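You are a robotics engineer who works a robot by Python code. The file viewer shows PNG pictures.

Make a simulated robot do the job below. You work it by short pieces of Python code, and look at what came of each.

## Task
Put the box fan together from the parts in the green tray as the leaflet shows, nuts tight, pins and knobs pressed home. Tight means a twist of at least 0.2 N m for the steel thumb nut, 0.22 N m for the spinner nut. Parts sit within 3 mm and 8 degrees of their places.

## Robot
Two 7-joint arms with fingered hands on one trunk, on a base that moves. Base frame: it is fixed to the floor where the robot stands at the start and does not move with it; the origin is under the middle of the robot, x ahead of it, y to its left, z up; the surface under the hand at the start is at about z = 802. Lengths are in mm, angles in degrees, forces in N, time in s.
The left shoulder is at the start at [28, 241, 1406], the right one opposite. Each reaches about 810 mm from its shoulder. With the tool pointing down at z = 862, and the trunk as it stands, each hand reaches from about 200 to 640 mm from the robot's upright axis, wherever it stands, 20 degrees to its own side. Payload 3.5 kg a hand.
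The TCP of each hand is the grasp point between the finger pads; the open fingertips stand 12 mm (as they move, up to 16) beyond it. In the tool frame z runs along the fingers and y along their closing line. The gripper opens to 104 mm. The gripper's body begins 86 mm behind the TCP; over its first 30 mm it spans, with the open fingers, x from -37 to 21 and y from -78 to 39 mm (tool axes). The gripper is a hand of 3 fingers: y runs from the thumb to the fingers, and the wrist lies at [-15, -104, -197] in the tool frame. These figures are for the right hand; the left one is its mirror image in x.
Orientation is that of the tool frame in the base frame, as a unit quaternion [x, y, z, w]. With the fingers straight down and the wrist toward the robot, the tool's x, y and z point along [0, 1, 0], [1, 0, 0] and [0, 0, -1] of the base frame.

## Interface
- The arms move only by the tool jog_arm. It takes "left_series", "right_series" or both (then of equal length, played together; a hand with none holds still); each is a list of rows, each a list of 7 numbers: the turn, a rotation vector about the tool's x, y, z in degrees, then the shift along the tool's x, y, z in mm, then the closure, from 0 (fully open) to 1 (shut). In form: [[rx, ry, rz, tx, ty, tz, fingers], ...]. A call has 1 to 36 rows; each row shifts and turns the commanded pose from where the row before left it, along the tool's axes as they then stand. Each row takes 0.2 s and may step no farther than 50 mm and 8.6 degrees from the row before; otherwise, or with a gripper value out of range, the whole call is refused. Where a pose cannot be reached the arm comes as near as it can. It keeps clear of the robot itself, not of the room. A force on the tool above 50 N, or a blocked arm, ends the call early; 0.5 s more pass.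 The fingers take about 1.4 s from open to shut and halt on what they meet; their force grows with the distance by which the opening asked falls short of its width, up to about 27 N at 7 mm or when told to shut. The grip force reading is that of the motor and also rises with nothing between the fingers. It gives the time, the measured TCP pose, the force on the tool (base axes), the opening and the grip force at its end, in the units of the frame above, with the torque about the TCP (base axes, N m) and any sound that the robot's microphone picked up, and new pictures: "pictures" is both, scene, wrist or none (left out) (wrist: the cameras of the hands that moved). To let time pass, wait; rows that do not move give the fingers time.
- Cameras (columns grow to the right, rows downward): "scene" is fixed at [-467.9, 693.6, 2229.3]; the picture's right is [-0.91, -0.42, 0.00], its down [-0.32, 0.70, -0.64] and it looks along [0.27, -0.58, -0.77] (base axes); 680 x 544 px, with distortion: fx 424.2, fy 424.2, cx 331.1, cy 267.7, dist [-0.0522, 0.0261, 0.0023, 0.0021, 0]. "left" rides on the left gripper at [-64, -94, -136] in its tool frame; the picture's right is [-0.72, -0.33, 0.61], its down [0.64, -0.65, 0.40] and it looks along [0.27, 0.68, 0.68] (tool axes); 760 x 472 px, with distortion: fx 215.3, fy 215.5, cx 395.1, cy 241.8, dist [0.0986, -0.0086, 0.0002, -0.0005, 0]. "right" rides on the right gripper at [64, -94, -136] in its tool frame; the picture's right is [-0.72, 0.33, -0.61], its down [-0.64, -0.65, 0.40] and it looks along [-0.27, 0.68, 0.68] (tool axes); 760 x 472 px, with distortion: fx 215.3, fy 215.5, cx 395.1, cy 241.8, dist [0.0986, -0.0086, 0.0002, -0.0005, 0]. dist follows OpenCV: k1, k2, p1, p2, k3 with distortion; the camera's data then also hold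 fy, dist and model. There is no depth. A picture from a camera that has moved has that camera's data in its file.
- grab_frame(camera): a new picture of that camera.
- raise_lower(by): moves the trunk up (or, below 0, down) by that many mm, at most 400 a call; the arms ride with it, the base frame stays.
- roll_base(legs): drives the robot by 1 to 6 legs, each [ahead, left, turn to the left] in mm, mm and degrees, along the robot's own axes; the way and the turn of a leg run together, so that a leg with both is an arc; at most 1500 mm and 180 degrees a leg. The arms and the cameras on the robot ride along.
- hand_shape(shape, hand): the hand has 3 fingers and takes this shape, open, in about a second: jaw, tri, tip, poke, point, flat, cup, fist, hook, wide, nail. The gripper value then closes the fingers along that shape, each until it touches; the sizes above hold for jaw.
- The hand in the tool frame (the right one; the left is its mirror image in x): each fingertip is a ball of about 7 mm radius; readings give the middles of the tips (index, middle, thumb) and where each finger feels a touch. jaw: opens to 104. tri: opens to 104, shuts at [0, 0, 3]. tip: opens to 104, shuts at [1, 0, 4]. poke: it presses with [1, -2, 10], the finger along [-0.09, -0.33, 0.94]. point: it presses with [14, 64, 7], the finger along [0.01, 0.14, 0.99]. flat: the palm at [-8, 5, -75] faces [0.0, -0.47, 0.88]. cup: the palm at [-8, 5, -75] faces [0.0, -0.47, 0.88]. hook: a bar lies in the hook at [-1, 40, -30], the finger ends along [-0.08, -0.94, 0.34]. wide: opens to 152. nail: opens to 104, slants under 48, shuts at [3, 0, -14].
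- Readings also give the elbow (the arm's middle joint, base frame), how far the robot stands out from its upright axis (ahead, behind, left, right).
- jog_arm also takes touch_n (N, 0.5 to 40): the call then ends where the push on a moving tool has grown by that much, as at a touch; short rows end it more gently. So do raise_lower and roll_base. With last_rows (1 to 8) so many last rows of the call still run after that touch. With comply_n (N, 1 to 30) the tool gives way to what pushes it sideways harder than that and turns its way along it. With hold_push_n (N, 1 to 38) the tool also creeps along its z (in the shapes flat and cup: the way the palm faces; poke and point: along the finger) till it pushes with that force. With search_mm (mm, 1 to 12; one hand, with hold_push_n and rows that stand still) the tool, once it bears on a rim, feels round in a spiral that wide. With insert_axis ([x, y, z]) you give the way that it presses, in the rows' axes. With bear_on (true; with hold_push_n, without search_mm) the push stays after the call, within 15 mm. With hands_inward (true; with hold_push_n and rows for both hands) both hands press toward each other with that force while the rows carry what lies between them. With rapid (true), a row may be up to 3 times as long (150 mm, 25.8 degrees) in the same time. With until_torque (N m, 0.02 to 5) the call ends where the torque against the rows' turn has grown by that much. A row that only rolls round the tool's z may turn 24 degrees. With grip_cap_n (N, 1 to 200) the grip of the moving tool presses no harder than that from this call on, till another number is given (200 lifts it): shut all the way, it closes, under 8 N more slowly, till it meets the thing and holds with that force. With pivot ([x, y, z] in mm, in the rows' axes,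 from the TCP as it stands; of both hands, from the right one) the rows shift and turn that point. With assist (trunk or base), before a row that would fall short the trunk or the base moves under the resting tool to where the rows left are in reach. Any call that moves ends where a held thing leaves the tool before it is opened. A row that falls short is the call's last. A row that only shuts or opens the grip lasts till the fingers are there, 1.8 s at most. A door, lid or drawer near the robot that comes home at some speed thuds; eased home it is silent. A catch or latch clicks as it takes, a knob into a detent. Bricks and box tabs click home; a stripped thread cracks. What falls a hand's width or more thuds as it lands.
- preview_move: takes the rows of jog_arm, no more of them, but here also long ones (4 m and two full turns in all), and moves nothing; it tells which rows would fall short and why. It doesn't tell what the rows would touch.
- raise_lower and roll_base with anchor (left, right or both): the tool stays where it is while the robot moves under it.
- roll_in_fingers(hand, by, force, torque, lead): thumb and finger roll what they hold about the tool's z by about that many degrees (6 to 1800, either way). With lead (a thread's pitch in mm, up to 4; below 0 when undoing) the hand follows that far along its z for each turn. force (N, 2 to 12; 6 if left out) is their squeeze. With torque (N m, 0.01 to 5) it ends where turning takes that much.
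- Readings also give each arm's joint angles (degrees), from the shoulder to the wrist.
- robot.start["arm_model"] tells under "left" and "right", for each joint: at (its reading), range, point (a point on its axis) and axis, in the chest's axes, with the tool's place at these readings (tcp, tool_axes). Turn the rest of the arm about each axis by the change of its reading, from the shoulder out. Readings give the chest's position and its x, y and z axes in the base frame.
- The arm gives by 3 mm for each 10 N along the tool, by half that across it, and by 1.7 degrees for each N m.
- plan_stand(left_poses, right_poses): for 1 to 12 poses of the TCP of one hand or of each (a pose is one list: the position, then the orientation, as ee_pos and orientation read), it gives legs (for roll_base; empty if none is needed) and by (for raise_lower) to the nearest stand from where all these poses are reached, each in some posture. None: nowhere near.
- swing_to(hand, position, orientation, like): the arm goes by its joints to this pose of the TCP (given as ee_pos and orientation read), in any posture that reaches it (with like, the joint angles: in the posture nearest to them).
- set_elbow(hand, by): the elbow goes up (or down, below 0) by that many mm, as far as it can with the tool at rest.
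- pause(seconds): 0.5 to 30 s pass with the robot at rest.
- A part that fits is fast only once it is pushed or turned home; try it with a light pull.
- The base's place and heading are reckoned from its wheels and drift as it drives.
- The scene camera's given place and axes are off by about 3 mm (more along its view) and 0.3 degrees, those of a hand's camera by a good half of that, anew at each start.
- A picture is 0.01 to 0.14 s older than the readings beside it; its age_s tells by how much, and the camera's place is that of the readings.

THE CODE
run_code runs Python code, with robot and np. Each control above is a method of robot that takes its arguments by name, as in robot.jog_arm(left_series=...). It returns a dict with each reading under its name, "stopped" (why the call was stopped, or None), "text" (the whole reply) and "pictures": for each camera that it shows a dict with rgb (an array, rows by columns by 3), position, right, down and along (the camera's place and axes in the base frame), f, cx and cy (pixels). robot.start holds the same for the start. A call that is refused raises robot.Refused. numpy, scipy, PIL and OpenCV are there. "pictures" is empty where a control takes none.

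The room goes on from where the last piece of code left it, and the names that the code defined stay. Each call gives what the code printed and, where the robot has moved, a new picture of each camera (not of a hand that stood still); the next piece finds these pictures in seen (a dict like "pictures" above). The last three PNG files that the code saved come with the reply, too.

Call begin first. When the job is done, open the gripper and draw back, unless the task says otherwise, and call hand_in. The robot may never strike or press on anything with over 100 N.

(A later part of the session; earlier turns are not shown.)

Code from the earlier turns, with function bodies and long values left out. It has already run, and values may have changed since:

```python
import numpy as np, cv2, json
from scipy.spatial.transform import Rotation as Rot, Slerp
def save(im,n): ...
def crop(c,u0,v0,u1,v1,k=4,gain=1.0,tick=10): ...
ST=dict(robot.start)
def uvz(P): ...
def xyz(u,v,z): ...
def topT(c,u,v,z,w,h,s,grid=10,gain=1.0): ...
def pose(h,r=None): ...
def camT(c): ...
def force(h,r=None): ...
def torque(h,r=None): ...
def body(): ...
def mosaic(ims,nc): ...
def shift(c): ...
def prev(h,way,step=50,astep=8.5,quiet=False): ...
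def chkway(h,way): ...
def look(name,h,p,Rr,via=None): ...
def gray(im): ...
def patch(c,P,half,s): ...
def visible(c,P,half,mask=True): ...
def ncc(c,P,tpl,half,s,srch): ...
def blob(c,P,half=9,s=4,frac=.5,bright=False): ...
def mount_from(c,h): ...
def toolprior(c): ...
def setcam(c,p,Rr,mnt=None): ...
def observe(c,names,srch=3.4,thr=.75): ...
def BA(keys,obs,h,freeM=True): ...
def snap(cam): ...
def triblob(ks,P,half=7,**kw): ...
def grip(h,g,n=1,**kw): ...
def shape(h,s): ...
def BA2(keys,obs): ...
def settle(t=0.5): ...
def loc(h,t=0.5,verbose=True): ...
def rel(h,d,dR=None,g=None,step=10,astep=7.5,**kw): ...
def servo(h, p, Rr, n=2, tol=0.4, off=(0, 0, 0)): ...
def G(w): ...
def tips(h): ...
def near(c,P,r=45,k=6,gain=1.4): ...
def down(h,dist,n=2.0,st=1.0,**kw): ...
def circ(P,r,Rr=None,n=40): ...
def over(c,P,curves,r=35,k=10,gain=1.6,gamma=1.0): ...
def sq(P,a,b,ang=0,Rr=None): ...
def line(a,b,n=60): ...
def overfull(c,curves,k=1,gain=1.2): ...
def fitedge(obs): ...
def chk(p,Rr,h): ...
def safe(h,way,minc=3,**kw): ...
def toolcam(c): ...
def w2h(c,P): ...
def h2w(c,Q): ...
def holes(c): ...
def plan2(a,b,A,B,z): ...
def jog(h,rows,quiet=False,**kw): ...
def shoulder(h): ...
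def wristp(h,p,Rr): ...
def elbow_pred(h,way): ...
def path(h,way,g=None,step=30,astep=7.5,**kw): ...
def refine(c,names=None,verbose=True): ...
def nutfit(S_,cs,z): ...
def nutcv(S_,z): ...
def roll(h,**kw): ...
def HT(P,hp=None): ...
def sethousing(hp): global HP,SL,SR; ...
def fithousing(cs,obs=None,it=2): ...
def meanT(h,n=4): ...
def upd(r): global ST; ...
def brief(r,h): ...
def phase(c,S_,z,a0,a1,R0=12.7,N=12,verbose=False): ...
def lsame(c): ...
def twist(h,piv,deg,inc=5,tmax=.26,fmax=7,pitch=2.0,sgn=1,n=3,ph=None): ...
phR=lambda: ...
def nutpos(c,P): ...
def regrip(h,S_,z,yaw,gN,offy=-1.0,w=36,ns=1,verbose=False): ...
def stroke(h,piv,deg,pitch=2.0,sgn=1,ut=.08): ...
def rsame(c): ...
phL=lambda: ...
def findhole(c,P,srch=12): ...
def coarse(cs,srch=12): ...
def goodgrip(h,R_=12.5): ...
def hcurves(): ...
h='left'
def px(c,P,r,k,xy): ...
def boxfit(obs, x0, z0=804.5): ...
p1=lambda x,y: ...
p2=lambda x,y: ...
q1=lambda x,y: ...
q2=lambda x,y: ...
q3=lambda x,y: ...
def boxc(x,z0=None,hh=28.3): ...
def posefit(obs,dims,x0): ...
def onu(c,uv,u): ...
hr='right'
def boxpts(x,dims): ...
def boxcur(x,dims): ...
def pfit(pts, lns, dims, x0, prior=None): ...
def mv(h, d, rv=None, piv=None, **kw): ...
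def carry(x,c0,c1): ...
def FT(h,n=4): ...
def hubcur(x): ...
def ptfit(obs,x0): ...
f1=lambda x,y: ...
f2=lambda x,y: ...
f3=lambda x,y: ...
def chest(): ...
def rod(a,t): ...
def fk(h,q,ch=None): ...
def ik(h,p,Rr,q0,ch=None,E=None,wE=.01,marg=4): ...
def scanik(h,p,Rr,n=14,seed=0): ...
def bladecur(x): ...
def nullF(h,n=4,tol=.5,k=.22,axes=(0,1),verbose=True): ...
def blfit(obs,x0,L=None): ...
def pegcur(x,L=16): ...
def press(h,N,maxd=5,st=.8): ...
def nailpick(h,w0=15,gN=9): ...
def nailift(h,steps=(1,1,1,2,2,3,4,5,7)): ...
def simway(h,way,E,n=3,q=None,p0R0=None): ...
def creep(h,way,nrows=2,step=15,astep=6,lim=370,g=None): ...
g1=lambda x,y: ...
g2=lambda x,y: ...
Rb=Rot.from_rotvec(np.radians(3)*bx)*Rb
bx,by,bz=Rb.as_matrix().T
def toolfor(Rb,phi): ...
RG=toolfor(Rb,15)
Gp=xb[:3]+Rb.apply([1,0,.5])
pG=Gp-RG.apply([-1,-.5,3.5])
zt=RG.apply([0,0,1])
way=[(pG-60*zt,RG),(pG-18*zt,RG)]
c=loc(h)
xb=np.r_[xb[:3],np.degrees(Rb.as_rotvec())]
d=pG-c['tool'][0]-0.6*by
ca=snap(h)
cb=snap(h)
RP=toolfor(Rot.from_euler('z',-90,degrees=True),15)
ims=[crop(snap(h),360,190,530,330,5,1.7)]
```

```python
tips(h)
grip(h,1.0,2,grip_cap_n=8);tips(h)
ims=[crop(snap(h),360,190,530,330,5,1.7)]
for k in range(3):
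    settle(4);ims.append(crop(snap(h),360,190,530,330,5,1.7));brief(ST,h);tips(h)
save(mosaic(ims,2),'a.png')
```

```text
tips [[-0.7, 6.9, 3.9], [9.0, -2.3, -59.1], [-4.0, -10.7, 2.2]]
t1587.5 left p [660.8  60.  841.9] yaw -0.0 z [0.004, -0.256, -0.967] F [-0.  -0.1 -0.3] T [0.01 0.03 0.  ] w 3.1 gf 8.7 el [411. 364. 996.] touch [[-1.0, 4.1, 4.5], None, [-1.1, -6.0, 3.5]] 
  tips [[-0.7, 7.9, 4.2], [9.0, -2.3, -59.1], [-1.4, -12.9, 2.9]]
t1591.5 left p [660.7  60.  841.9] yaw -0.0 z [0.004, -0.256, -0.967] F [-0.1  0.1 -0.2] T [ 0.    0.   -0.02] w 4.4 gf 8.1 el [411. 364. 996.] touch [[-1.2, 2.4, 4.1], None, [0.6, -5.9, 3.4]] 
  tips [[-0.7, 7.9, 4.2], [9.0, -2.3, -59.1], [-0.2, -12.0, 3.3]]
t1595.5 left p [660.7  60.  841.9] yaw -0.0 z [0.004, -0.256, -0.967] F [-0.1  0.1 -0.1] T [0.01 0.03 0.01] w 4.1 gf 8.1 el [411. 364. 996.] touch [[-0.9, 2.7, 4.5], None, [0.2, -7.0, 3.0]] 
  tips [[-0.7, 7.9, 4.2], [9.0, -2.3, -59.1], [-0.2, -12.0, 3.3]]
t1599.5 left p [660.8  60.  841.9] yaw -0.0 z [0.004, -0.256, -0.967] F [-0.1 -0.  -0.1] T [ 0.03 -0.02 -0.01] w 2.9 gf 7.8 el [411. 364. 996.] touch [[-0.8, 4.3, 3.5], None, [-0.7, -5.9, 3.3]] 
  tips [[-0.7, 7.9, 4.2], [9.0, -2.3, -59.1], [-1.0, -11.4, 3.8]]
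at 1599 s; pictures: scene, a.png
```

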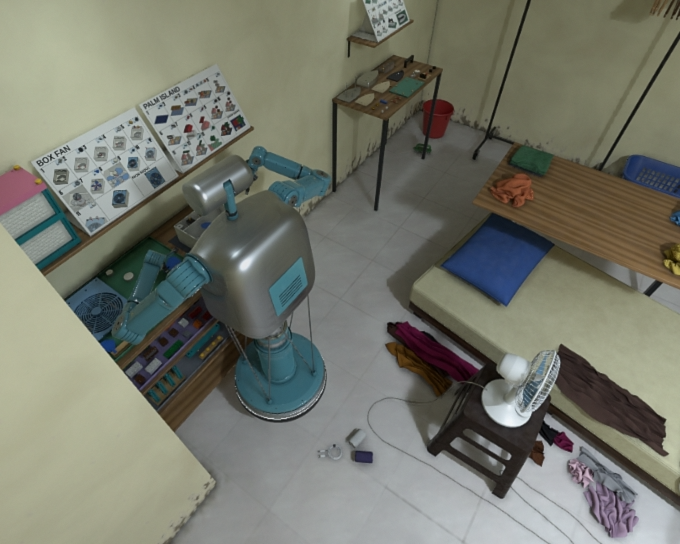

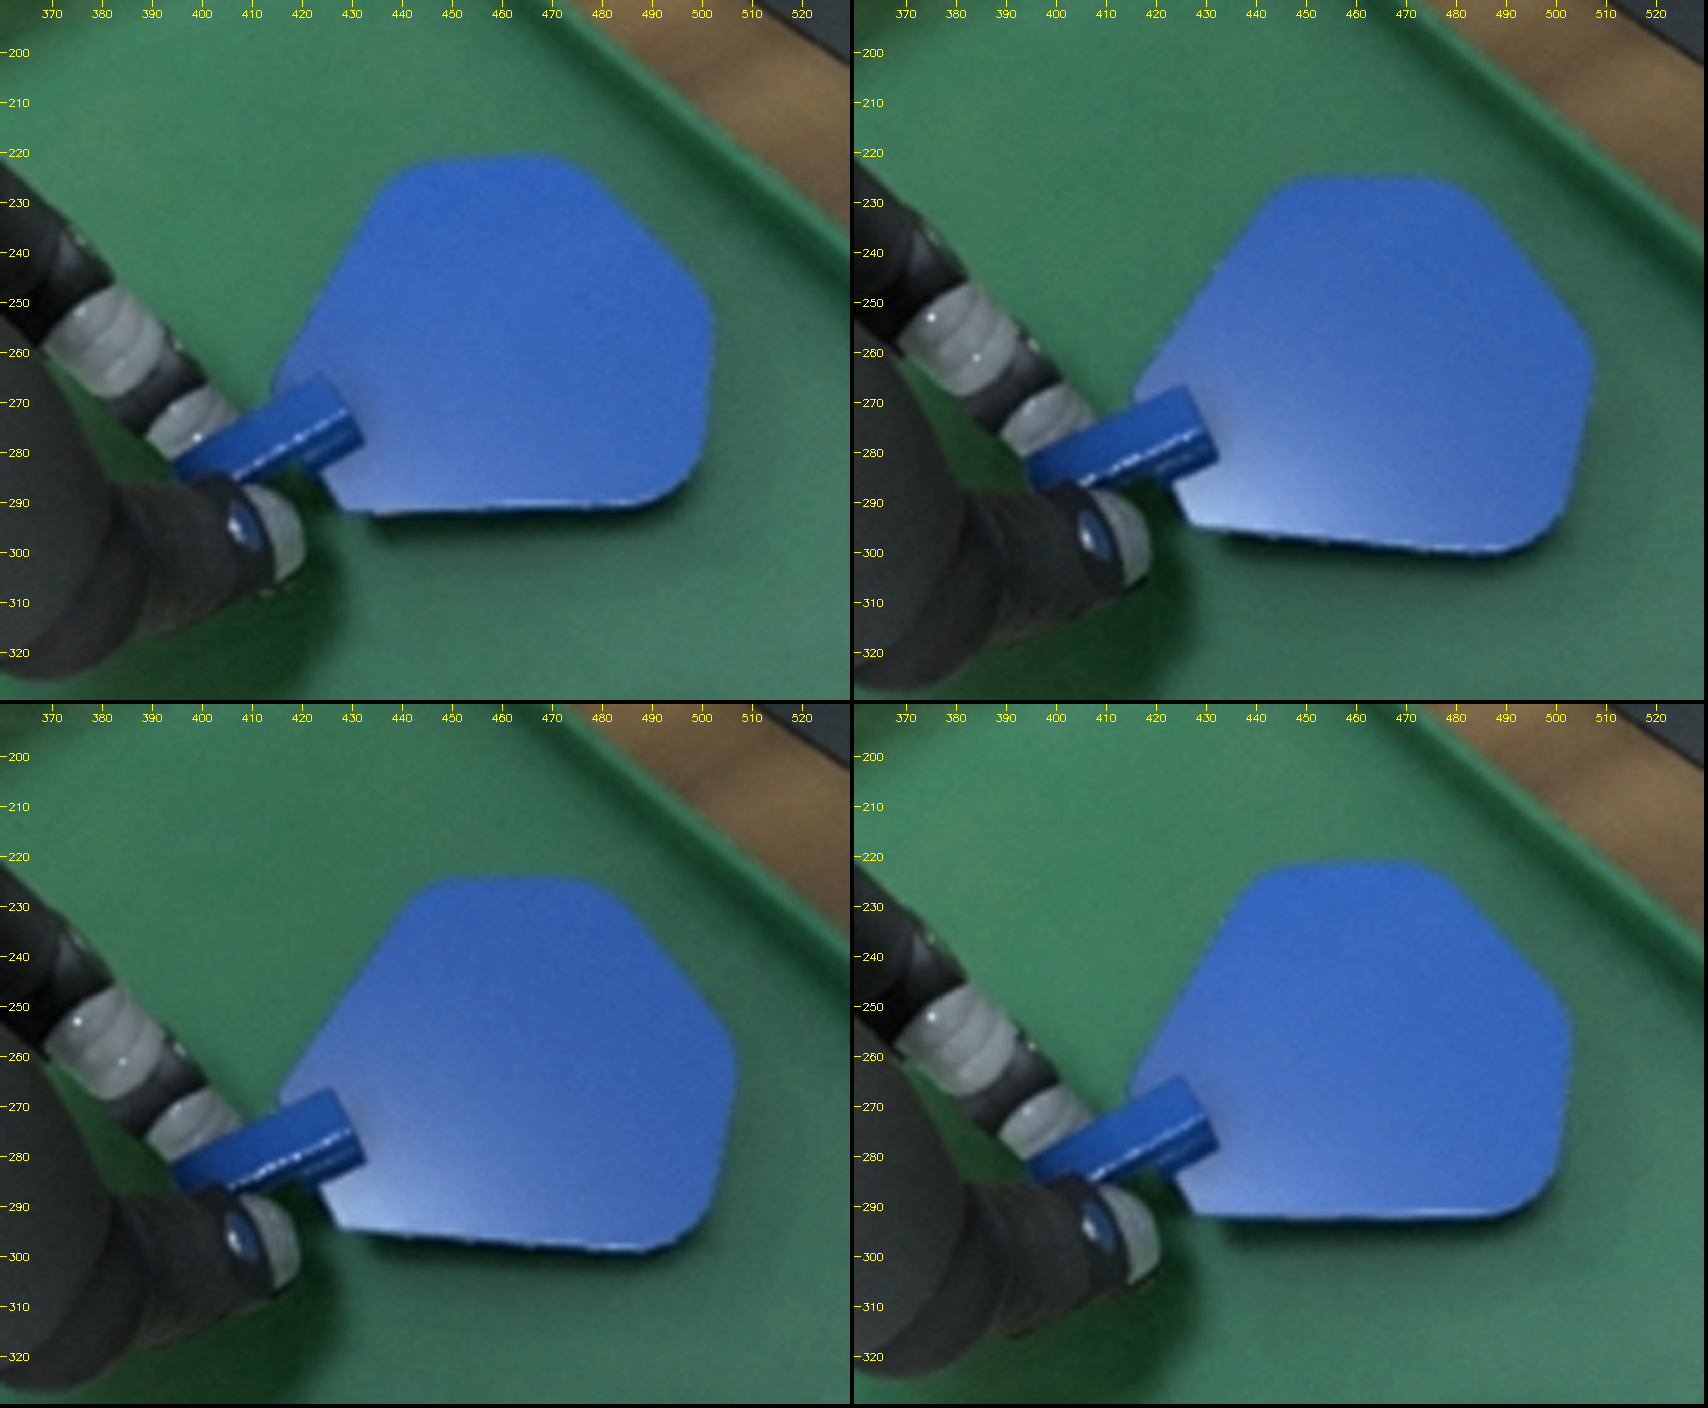

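```python
import inspect
settle(.5);brief(ST,h);tips(h);brief(ST,hr)
print(RP.as_quat(),pose(h)[1].as_quat())
way=[((640,40,945),RP),((603,-120,945),RP),((602.7,-243,935),RP),((602.7,-243,895),RP)]
print(chkway(h,way),prev(h,way))
c=snap(h);save(cv2.resize(c['rgb'],None,fx=1.5,fy=1.5),'a.png')
```

```text
t1600.0 left p [660.8  60.  841.9] yaw -0.0 z [0.004, -0.256, -0.967] F [ 0.2 -0.4  0. ] T [0.02 0.   0.  ] w 2.9 gf 8.1 el [411. 364. 996.] touch [[-0.8, 3.5, 4.0], None, [-1.2, -6.0, 2.5]] 
  tips [[-0.7, 7.9, 4.2], [9.0, -2.3, -59.1], [-1.0, -11.4, 3.8]]
t1600.0 right p [ 629.  -419.1  950.3] yaw 24.9 z [-0.004, 0.0, -1.0] F [ 0.4 -0.2  0. ] T [-0.03 -0.01  0.03] w 31.1 gf 0.1 el [ 293. -574. 1056.]  
[ 0.7   0.7  -0.09  0.09] [ 0.7   0.7  -0.09  0.09]
90.62823433239471 True
at 1600 s; pictures: scene, a.png
```

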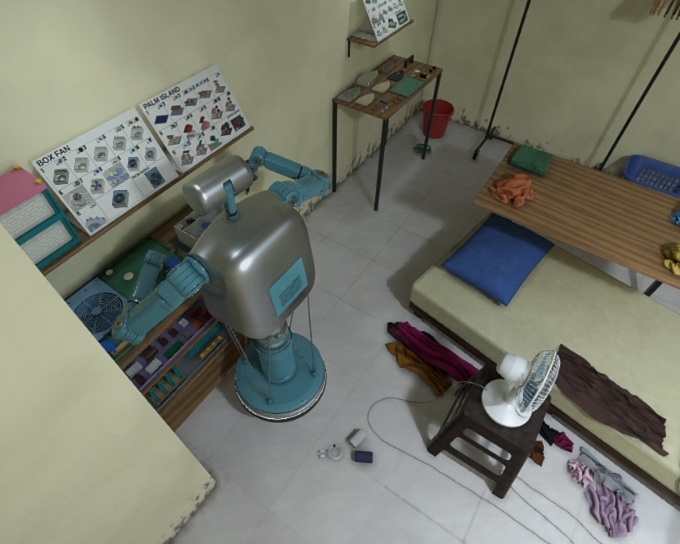

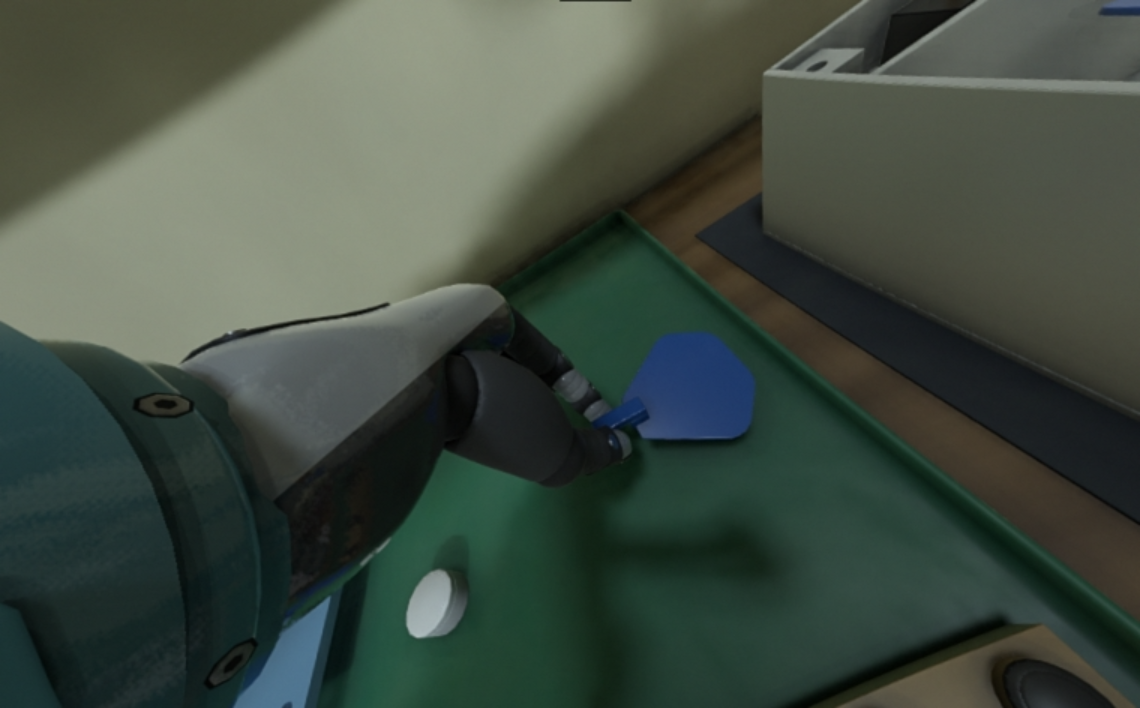

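```python
path(h,[((640,40,945),RP)],step=15);tips(h)
path(h,[((603,-120,945),RP),((602.7,-243,940),RP)],step=20);tips(h)
path(h,[((602.7,-243,905),RP)],step=12);tips(h)
settle(.5)
cl=refine(snap(h));cr=refine(snap(hr))
P=np.array([602.7,-244,885])
save(mosaic([near(cl,P,45,7),near(cr,P,45,7)],2),'a.png')
```

```text
t1603.5 left p [640.6  39.8 944. ] yaw 0.2 z [0.0, -0.261, -0.965] F [ 0.1  0.3 -0.5] T [ 0.03 -0.03  0.02] w 4.2 gf 7.5 el [ 456.  351. 1022.] touch [[-1.7, 3.7, 3.8], None, [-0.9, -5.9, 3.1]] 
  tips [[-2.5, 7.7, 4.5], [9.0, -2.3, -59.1], [-1.0, -11.4, 3.8]]
t1610.2 left p [ 600.4 -242.9  940.8] yaw 0.2 z [-0.003, -0.258, -0.966] F [ 0.1 -0.2 -0.4] T [-0.01  0.01 -0.03] w 5.2 gf 8.1 el [ 532.   97. 1092.] touch [[-1.8, 3.6, 4.1], None, [-0.2, -6.1, 3.0]] 
  tips [[-2.5, 7.7, 4.5], [9.0, -2.3, -59.1], [-0.6, -10.8, 3.2]]
t1611.1 left p [ 603.2 -242.4  905.9] yaw -0.4 z [-0.006, -0.261, -0.965] F [-0.2  0.3 -0.7] T [-0.    0.01 -0.03] w 5.2 gf 8.2 el [ 528.  101. 1074.] touch [[-2.2, 4.2, 4.5], None, [-1.3, -6.2, 3.2]] 
  tips [[-2.5, 7.7, 4.5], [9.0, -2.3, -59.1], [-0.6, -10.8, 3.2]]
  refine n=5 med 0.33 corr [ 0.12  0.27  0.19 -0.19  0.03 -0.14] tool [ 603.12 -241.59  906.39]
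  refine n=3 med 0.08 corr [-0.18 -0.06  0.32 -0.    0.08 -0.03] tool [ 629.25 -419.1   950.77]
at 1612 s; pictures: scene, left, a.png
```

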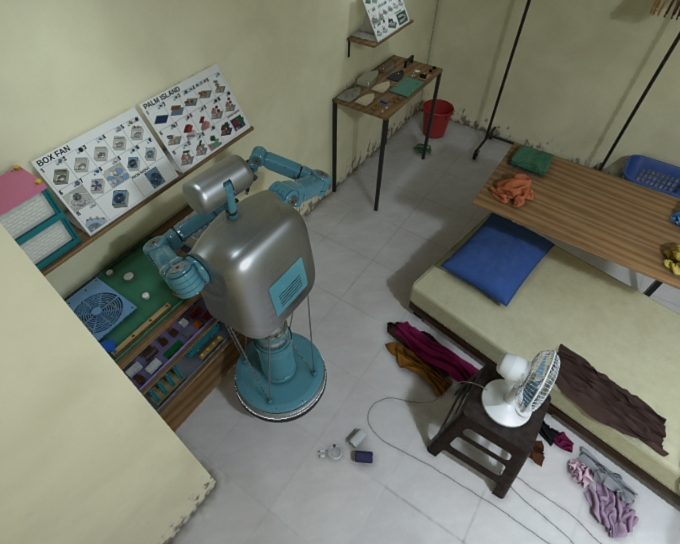

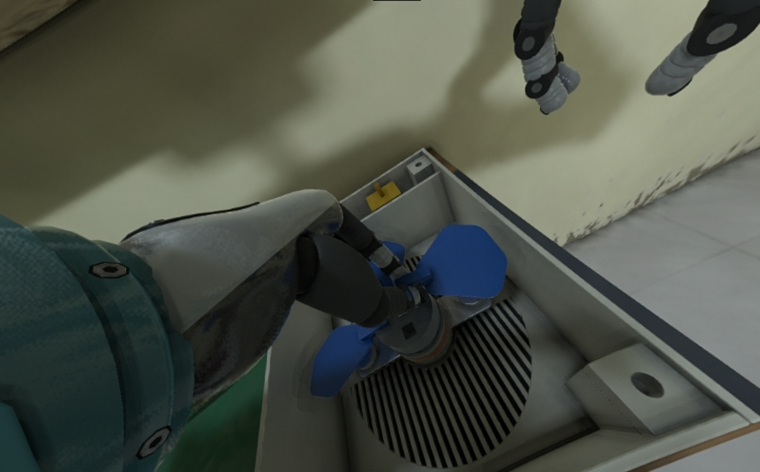

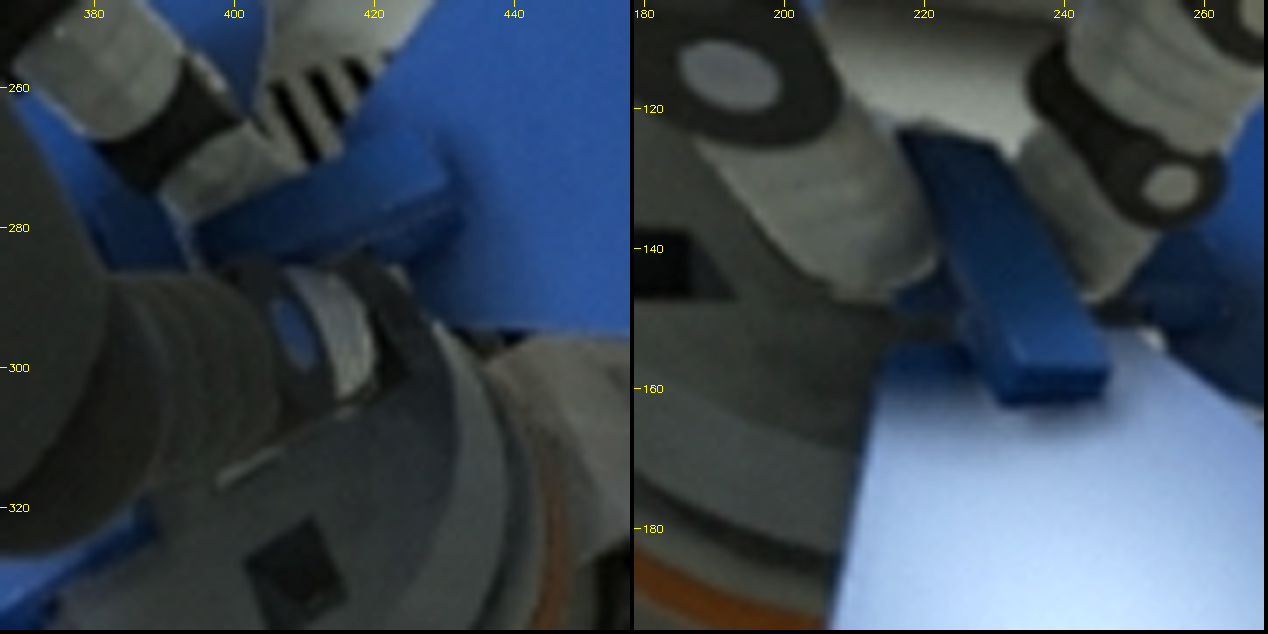

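```python
a=crop(cl,385,215,520,315,7,1.6,10);b=crop(cr,185,110,285,230,7,1.3,10)
save(a,'a.png');save(b,'b.png');save(cv2.resize(cr['rgb'],None,fx=1.5,fy=1.5),'c.png')
```

```text
at 1612 s; pictures: a.png, b.png, c.png
```

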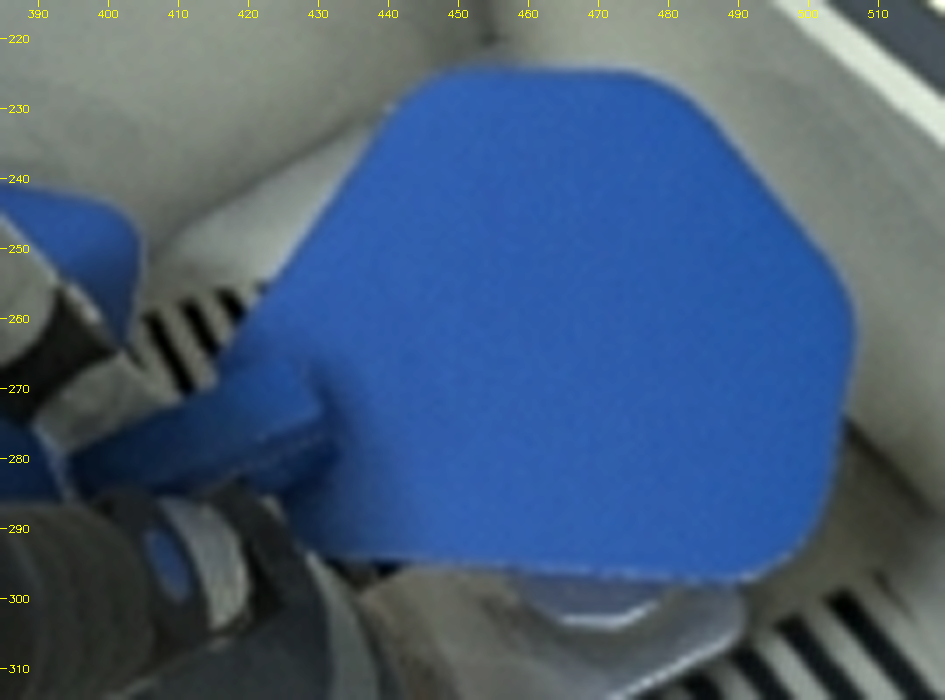

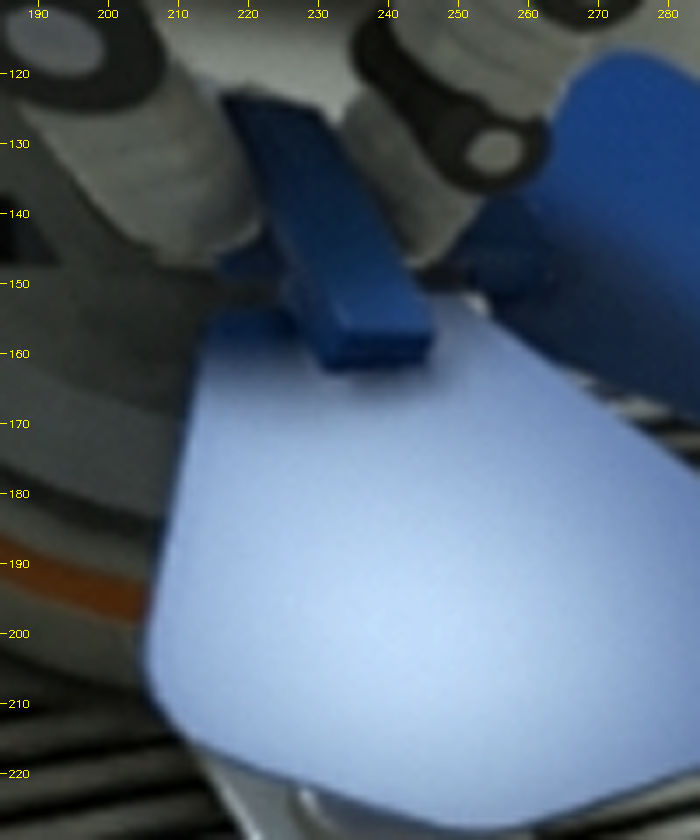

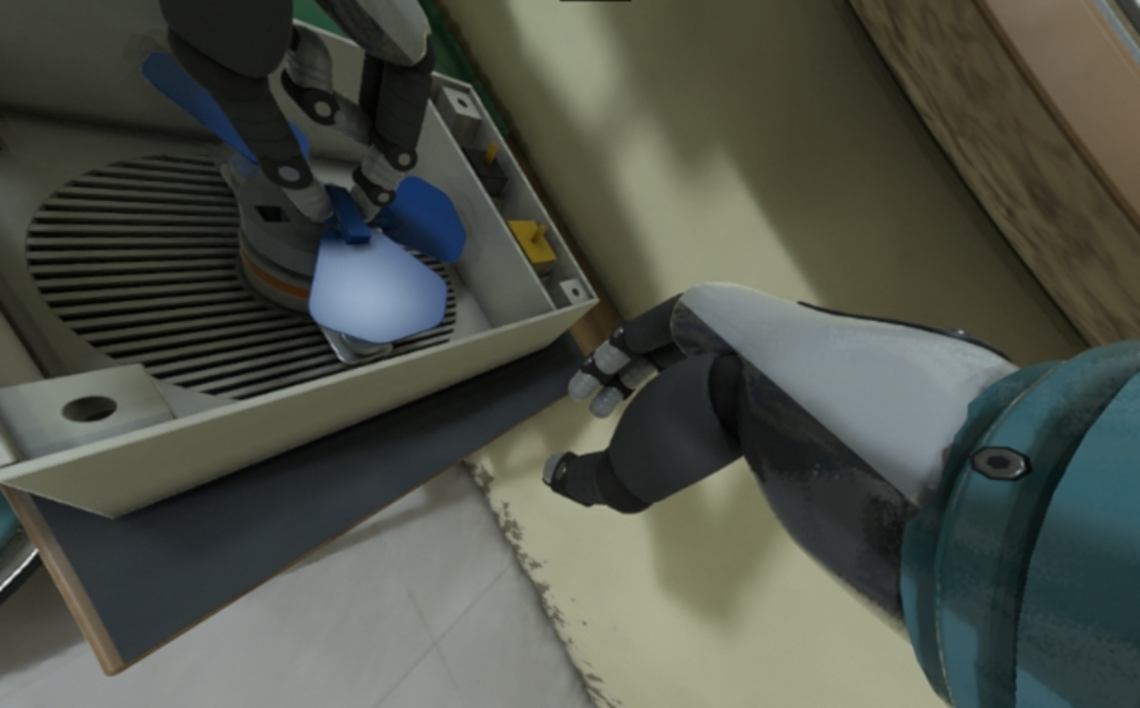

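```python
obs=[(cr,'til',(229.6,125)),(cr,'tir',(216,123)),(cr,'tol',(246.5,156.5)),(cr,'tor',(232.5,157)),(cl,'tol',(426.5,265.5)),(cl,'tor',(431,274.5)),(cl,'til',(394,279.5))]
bt,rr,xb=blfit(obs,[603,-243,902,0,0,-90],L=16)
xh=np.array([602.6,-224.9,871,0,0,1.])
cv=bladecur(xb)+pegcur(xb)+hubcur(xh)[:5]
save(mosaic([over(cl,xb[:3]+[0,-25,-5],cv,65,6),over(cr,xb[:3]+[0,-15,-5],cv,65,6,1.2)],2),'a.png')
save(over(cr,xb[:3]+[0,0,-10],cv,28,14,2.0),'b.png')
```

```text
peg top [ 603.12 -242.2   904.49] bottom [ 603.98 -241.04  888.55] rot rel [ 4.25 -2.97 -4.12] L 16.0 rms 0.34
at 1612 s; pictures: a.png, b.png
```

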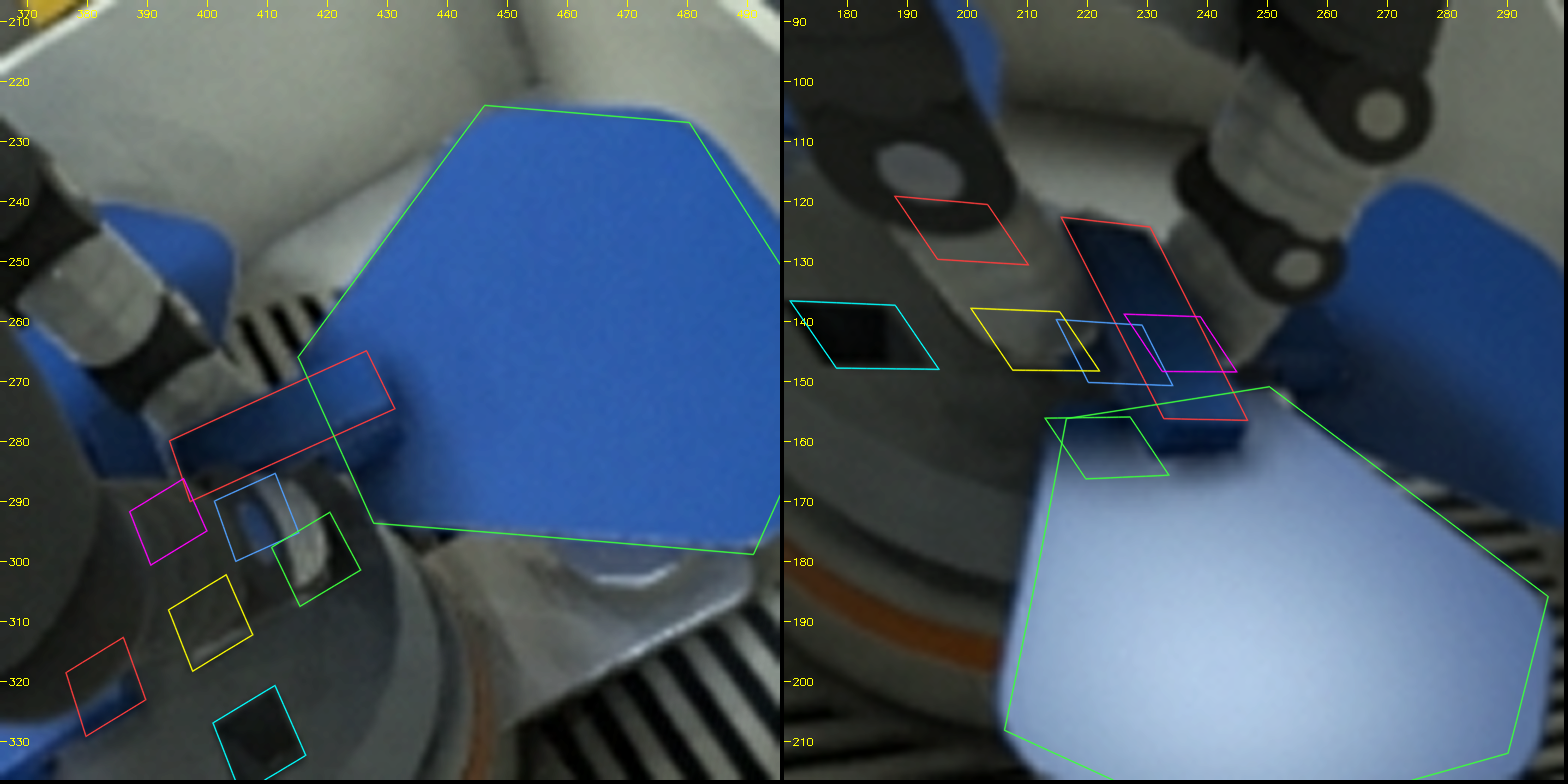

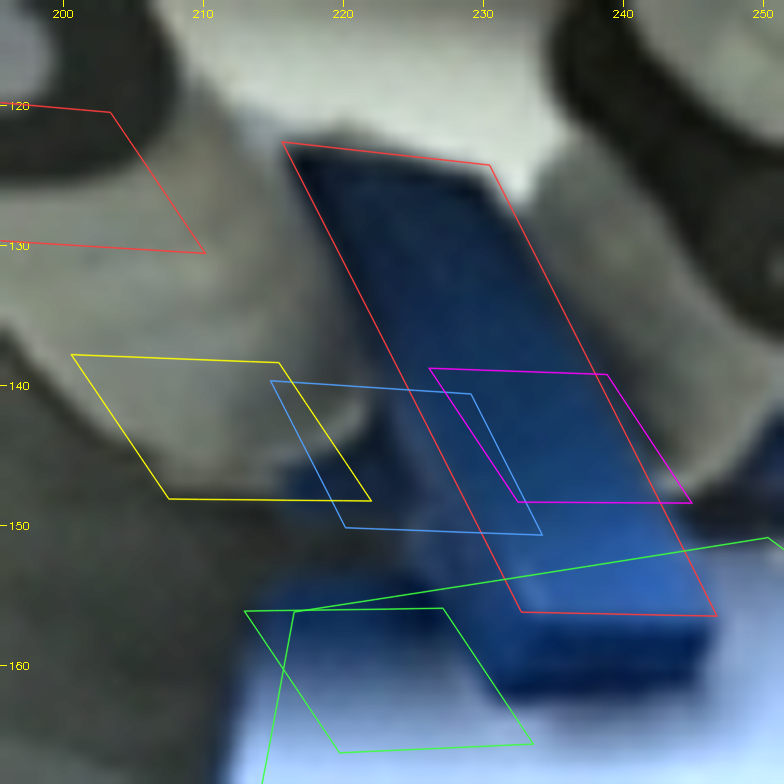

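```python
obs2=obs+[(cr,'por',(215.8,148.3))]
bt,rr,xb=blfit(obs2,[603,-243,902,0,0,-90],L=16)
cv=bladecur(xb)+pegcur(xb)
save(mosaic([over(cl,xb[:3]+[0,-35,-5],cv,65,6),over(cr,xb[:3]+[0,-35,-5],cv,65,6,1.2)],2),'a.png')
save(crop(cr,205,130,240,165,20,3.0,5),'b.png')
```

```text
peg top [ 602.52 -242.09  904.88] bottom [ 601.39 -240.38  889.01] rot rel [ 5.99  4.25 -3.53] L 16.0 rms 0.44
at 1612 s; pictures: a.png, b.png
```

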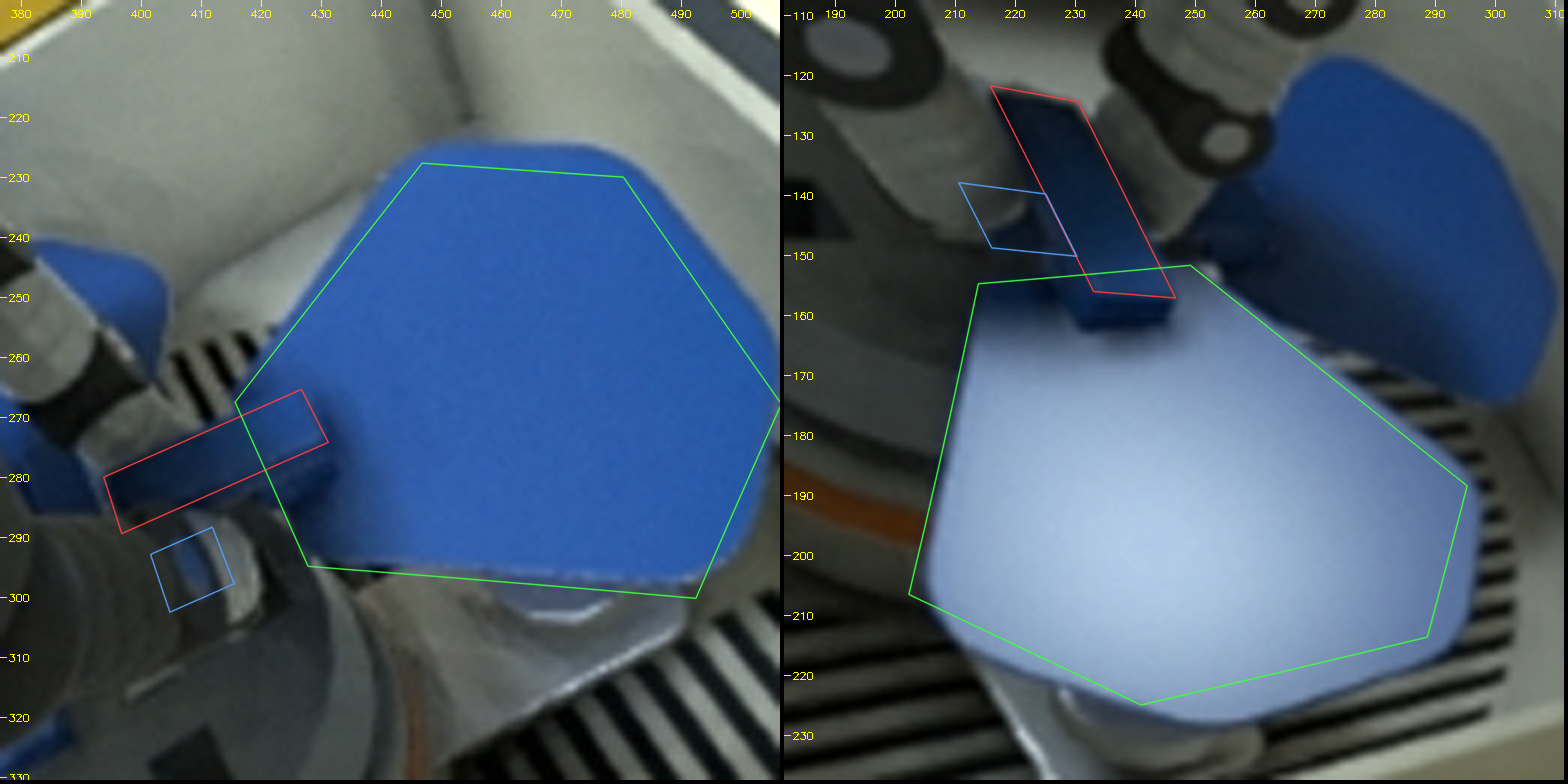

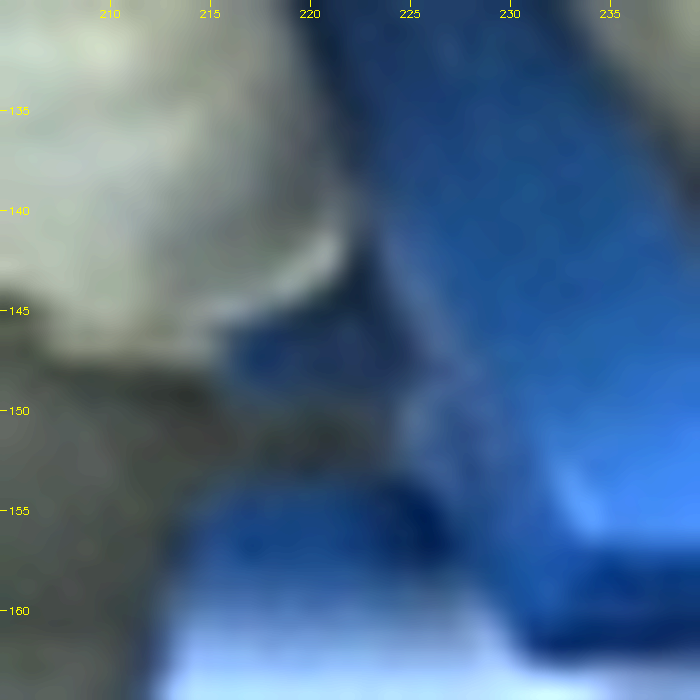

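```python
tg=np.array([602.7,-244.0,875.5])
mv(h,tg-bt,[-5.5,-3.5,4.5],bt,step=4,astep=2);tips(h)
settle(.5)
cl0,cr0,xb0=cl,cr,xb
cl=refine(snap(h));cr=refine(snap(hr))
xb=carry(xb0,cl0,cl);print(xb)
cv=bladecur(xb)+pegcur(xb)+hubcur(xh)[:5]
save(mosaic([over(cl,xb[:3]+[0,-10,-5],cv,35,11),over(cr,xb[:3]+[0,-10,-5],cv,35,11,2.0)],2),'a.png')
save(mosaic([over(cl,xb[:3]+[0,-10,-5],[],35,11),over(cr,xb[:3]+[0,-10,-5],[],35,11,2.0)],2),'b.png')
```

```text
t1612.8 left p [ 604.9 -243.5  893.2] yaw 4.5 z [0.085, -0.349, -0.933] F [ 0.5 -1.   0.1] T [-0.03  0.05  0.04] w 4.6 gf 7.2 el [ 527.  107. 1060.] touch [[-2.2, 4.0, 4.2], None, [-0.8, -6.2, 3.1]] 
  tips [[-2.5, 7.7, 4.5], [9.0, -2.3, -59.1], [-0.6, -10.8, 3.2]]
  refine n=5 med 0.20 corr [-0.7  -0.33  0.56 -0.05  0.01 -0.21] tool [ 603.26 -243.76  893.6 ]
  refine n=5 med 0.31 corr [ 0.4  -0.1   0.04  0.09  0.16 -0.09] tool [ 629.82 -419.08  950.44]
[ 602.8  -244.44  892.11   -0.16    0.71  -88.77]
at 1613 s; pictures: scene, left, a.png, b.png
```

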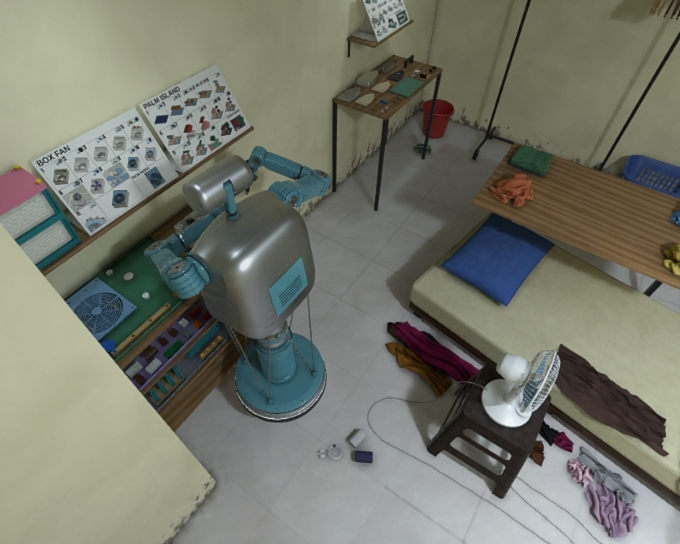

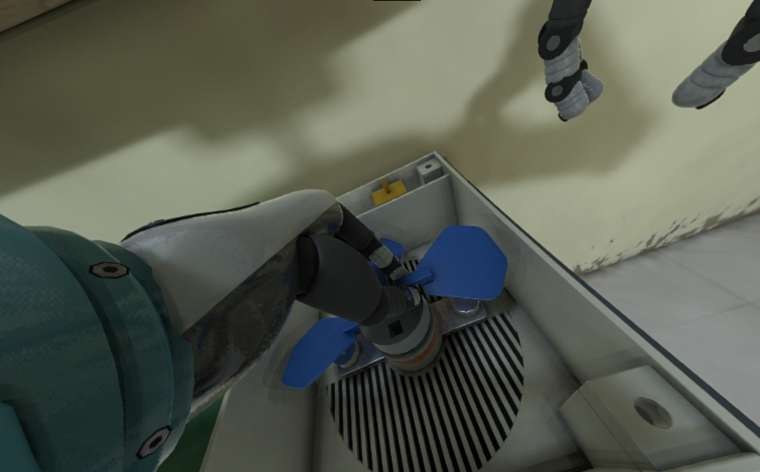

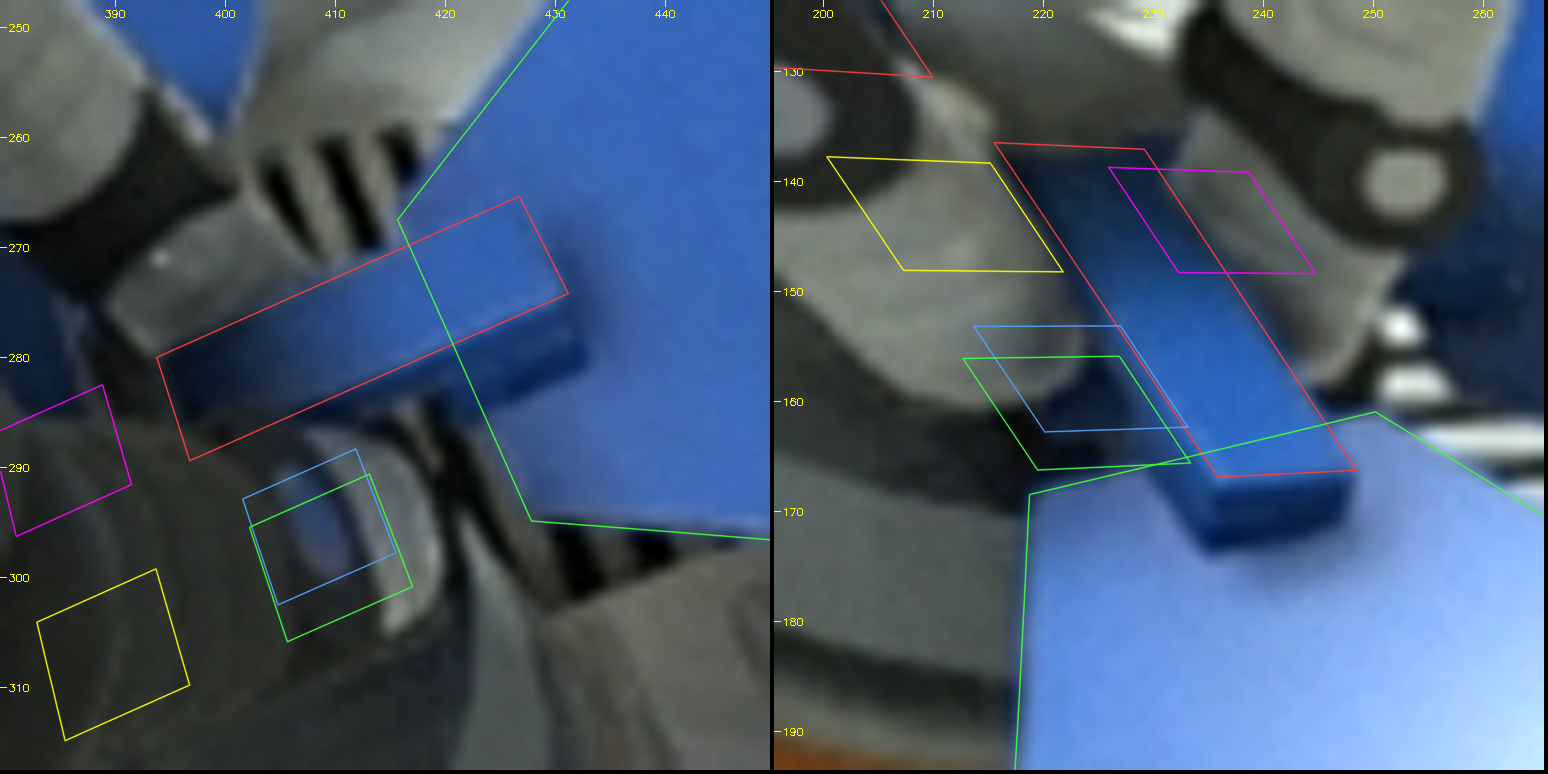

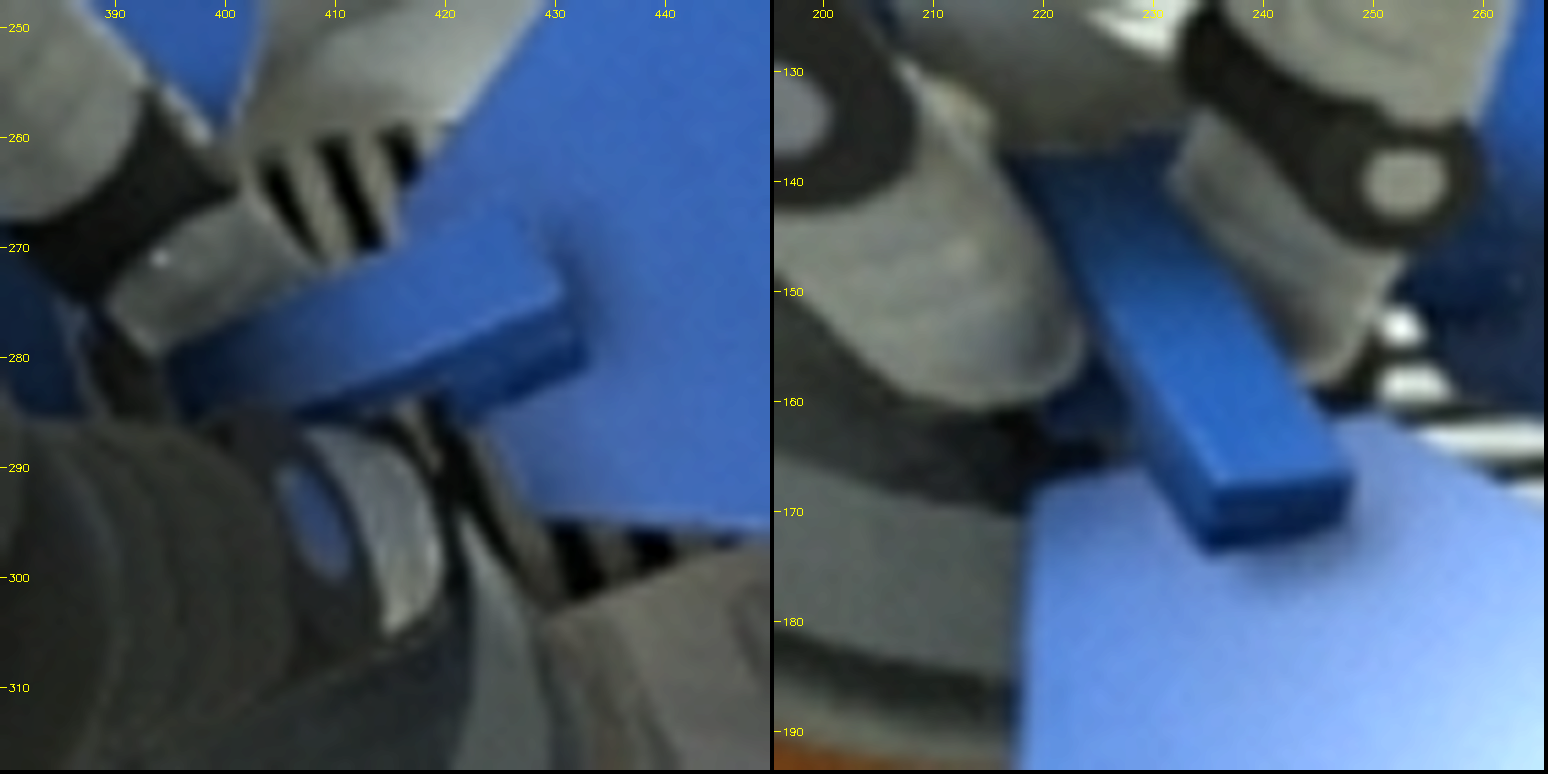

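```python
rel(h,[-.3,.3,0],quiet=True)
r=down(h,13,1.6,.8);tips(h)
F,T=FT(h,2)
cl=refine(snap(h));cr=refine(snap(hr))
xb2=carry(xb0,cl0,cl);print(xb2)
cv=bladecur(xb2)+pegcur(xb2)+hubcur(xh)[4:5]
save(mosaic([over(cl,xb2[:3]+[0,-10,-5],cv,35,11),over(cr,xb2[:3]+[0,-10,-5],cv,35,11,2.0)],2),'a.png')
```

```text
t1616.6 left p [ 603.4 -243.3  884.9] yaw 4.6 z [0.083, -0.348, -0.934] F [ 0.5 -0.5  0.9] T [ 0.04 -0.   -0.02] w 4.0 gf 8.0 el [ 525.  107. 1057.] touch [[-1.3, 3.9, 3.2], None, [0.2, -5.6, 4.0]] STOP:stopped in row 13 (left hand): the force on the tool changed by as much as was asked; the commanded pose now l
  tips [[-2.5, 7.7, 4.5], [9.0, -2.3, -59.1], [-0.6, -10.8, 3.2]]
F [-0.16  0.13  0.02] T [ 0.01 -0.   -0.03] p [ 603.5 -243.4  884.9] [[-2.1, 3.9, 4.0], None, [0.5, -6.0, 3.7]]
  refine n=5 med 0.24 corr [-0.4  -0.02  0.43 -0.1  -0.02 -0.12] tool [ 603.01 -242.99  885.45]
  refine n=6 med 0.35 corr [ 0.36 -0.07 -0.07  0.07  0.15 -0.07] tool [ 629.74 -419.02  950.38]
[ 602.55 -243.67  883.96   -0.08    0.78  -88.73]
at 1618 s; pictures: scene, left, a.png
```

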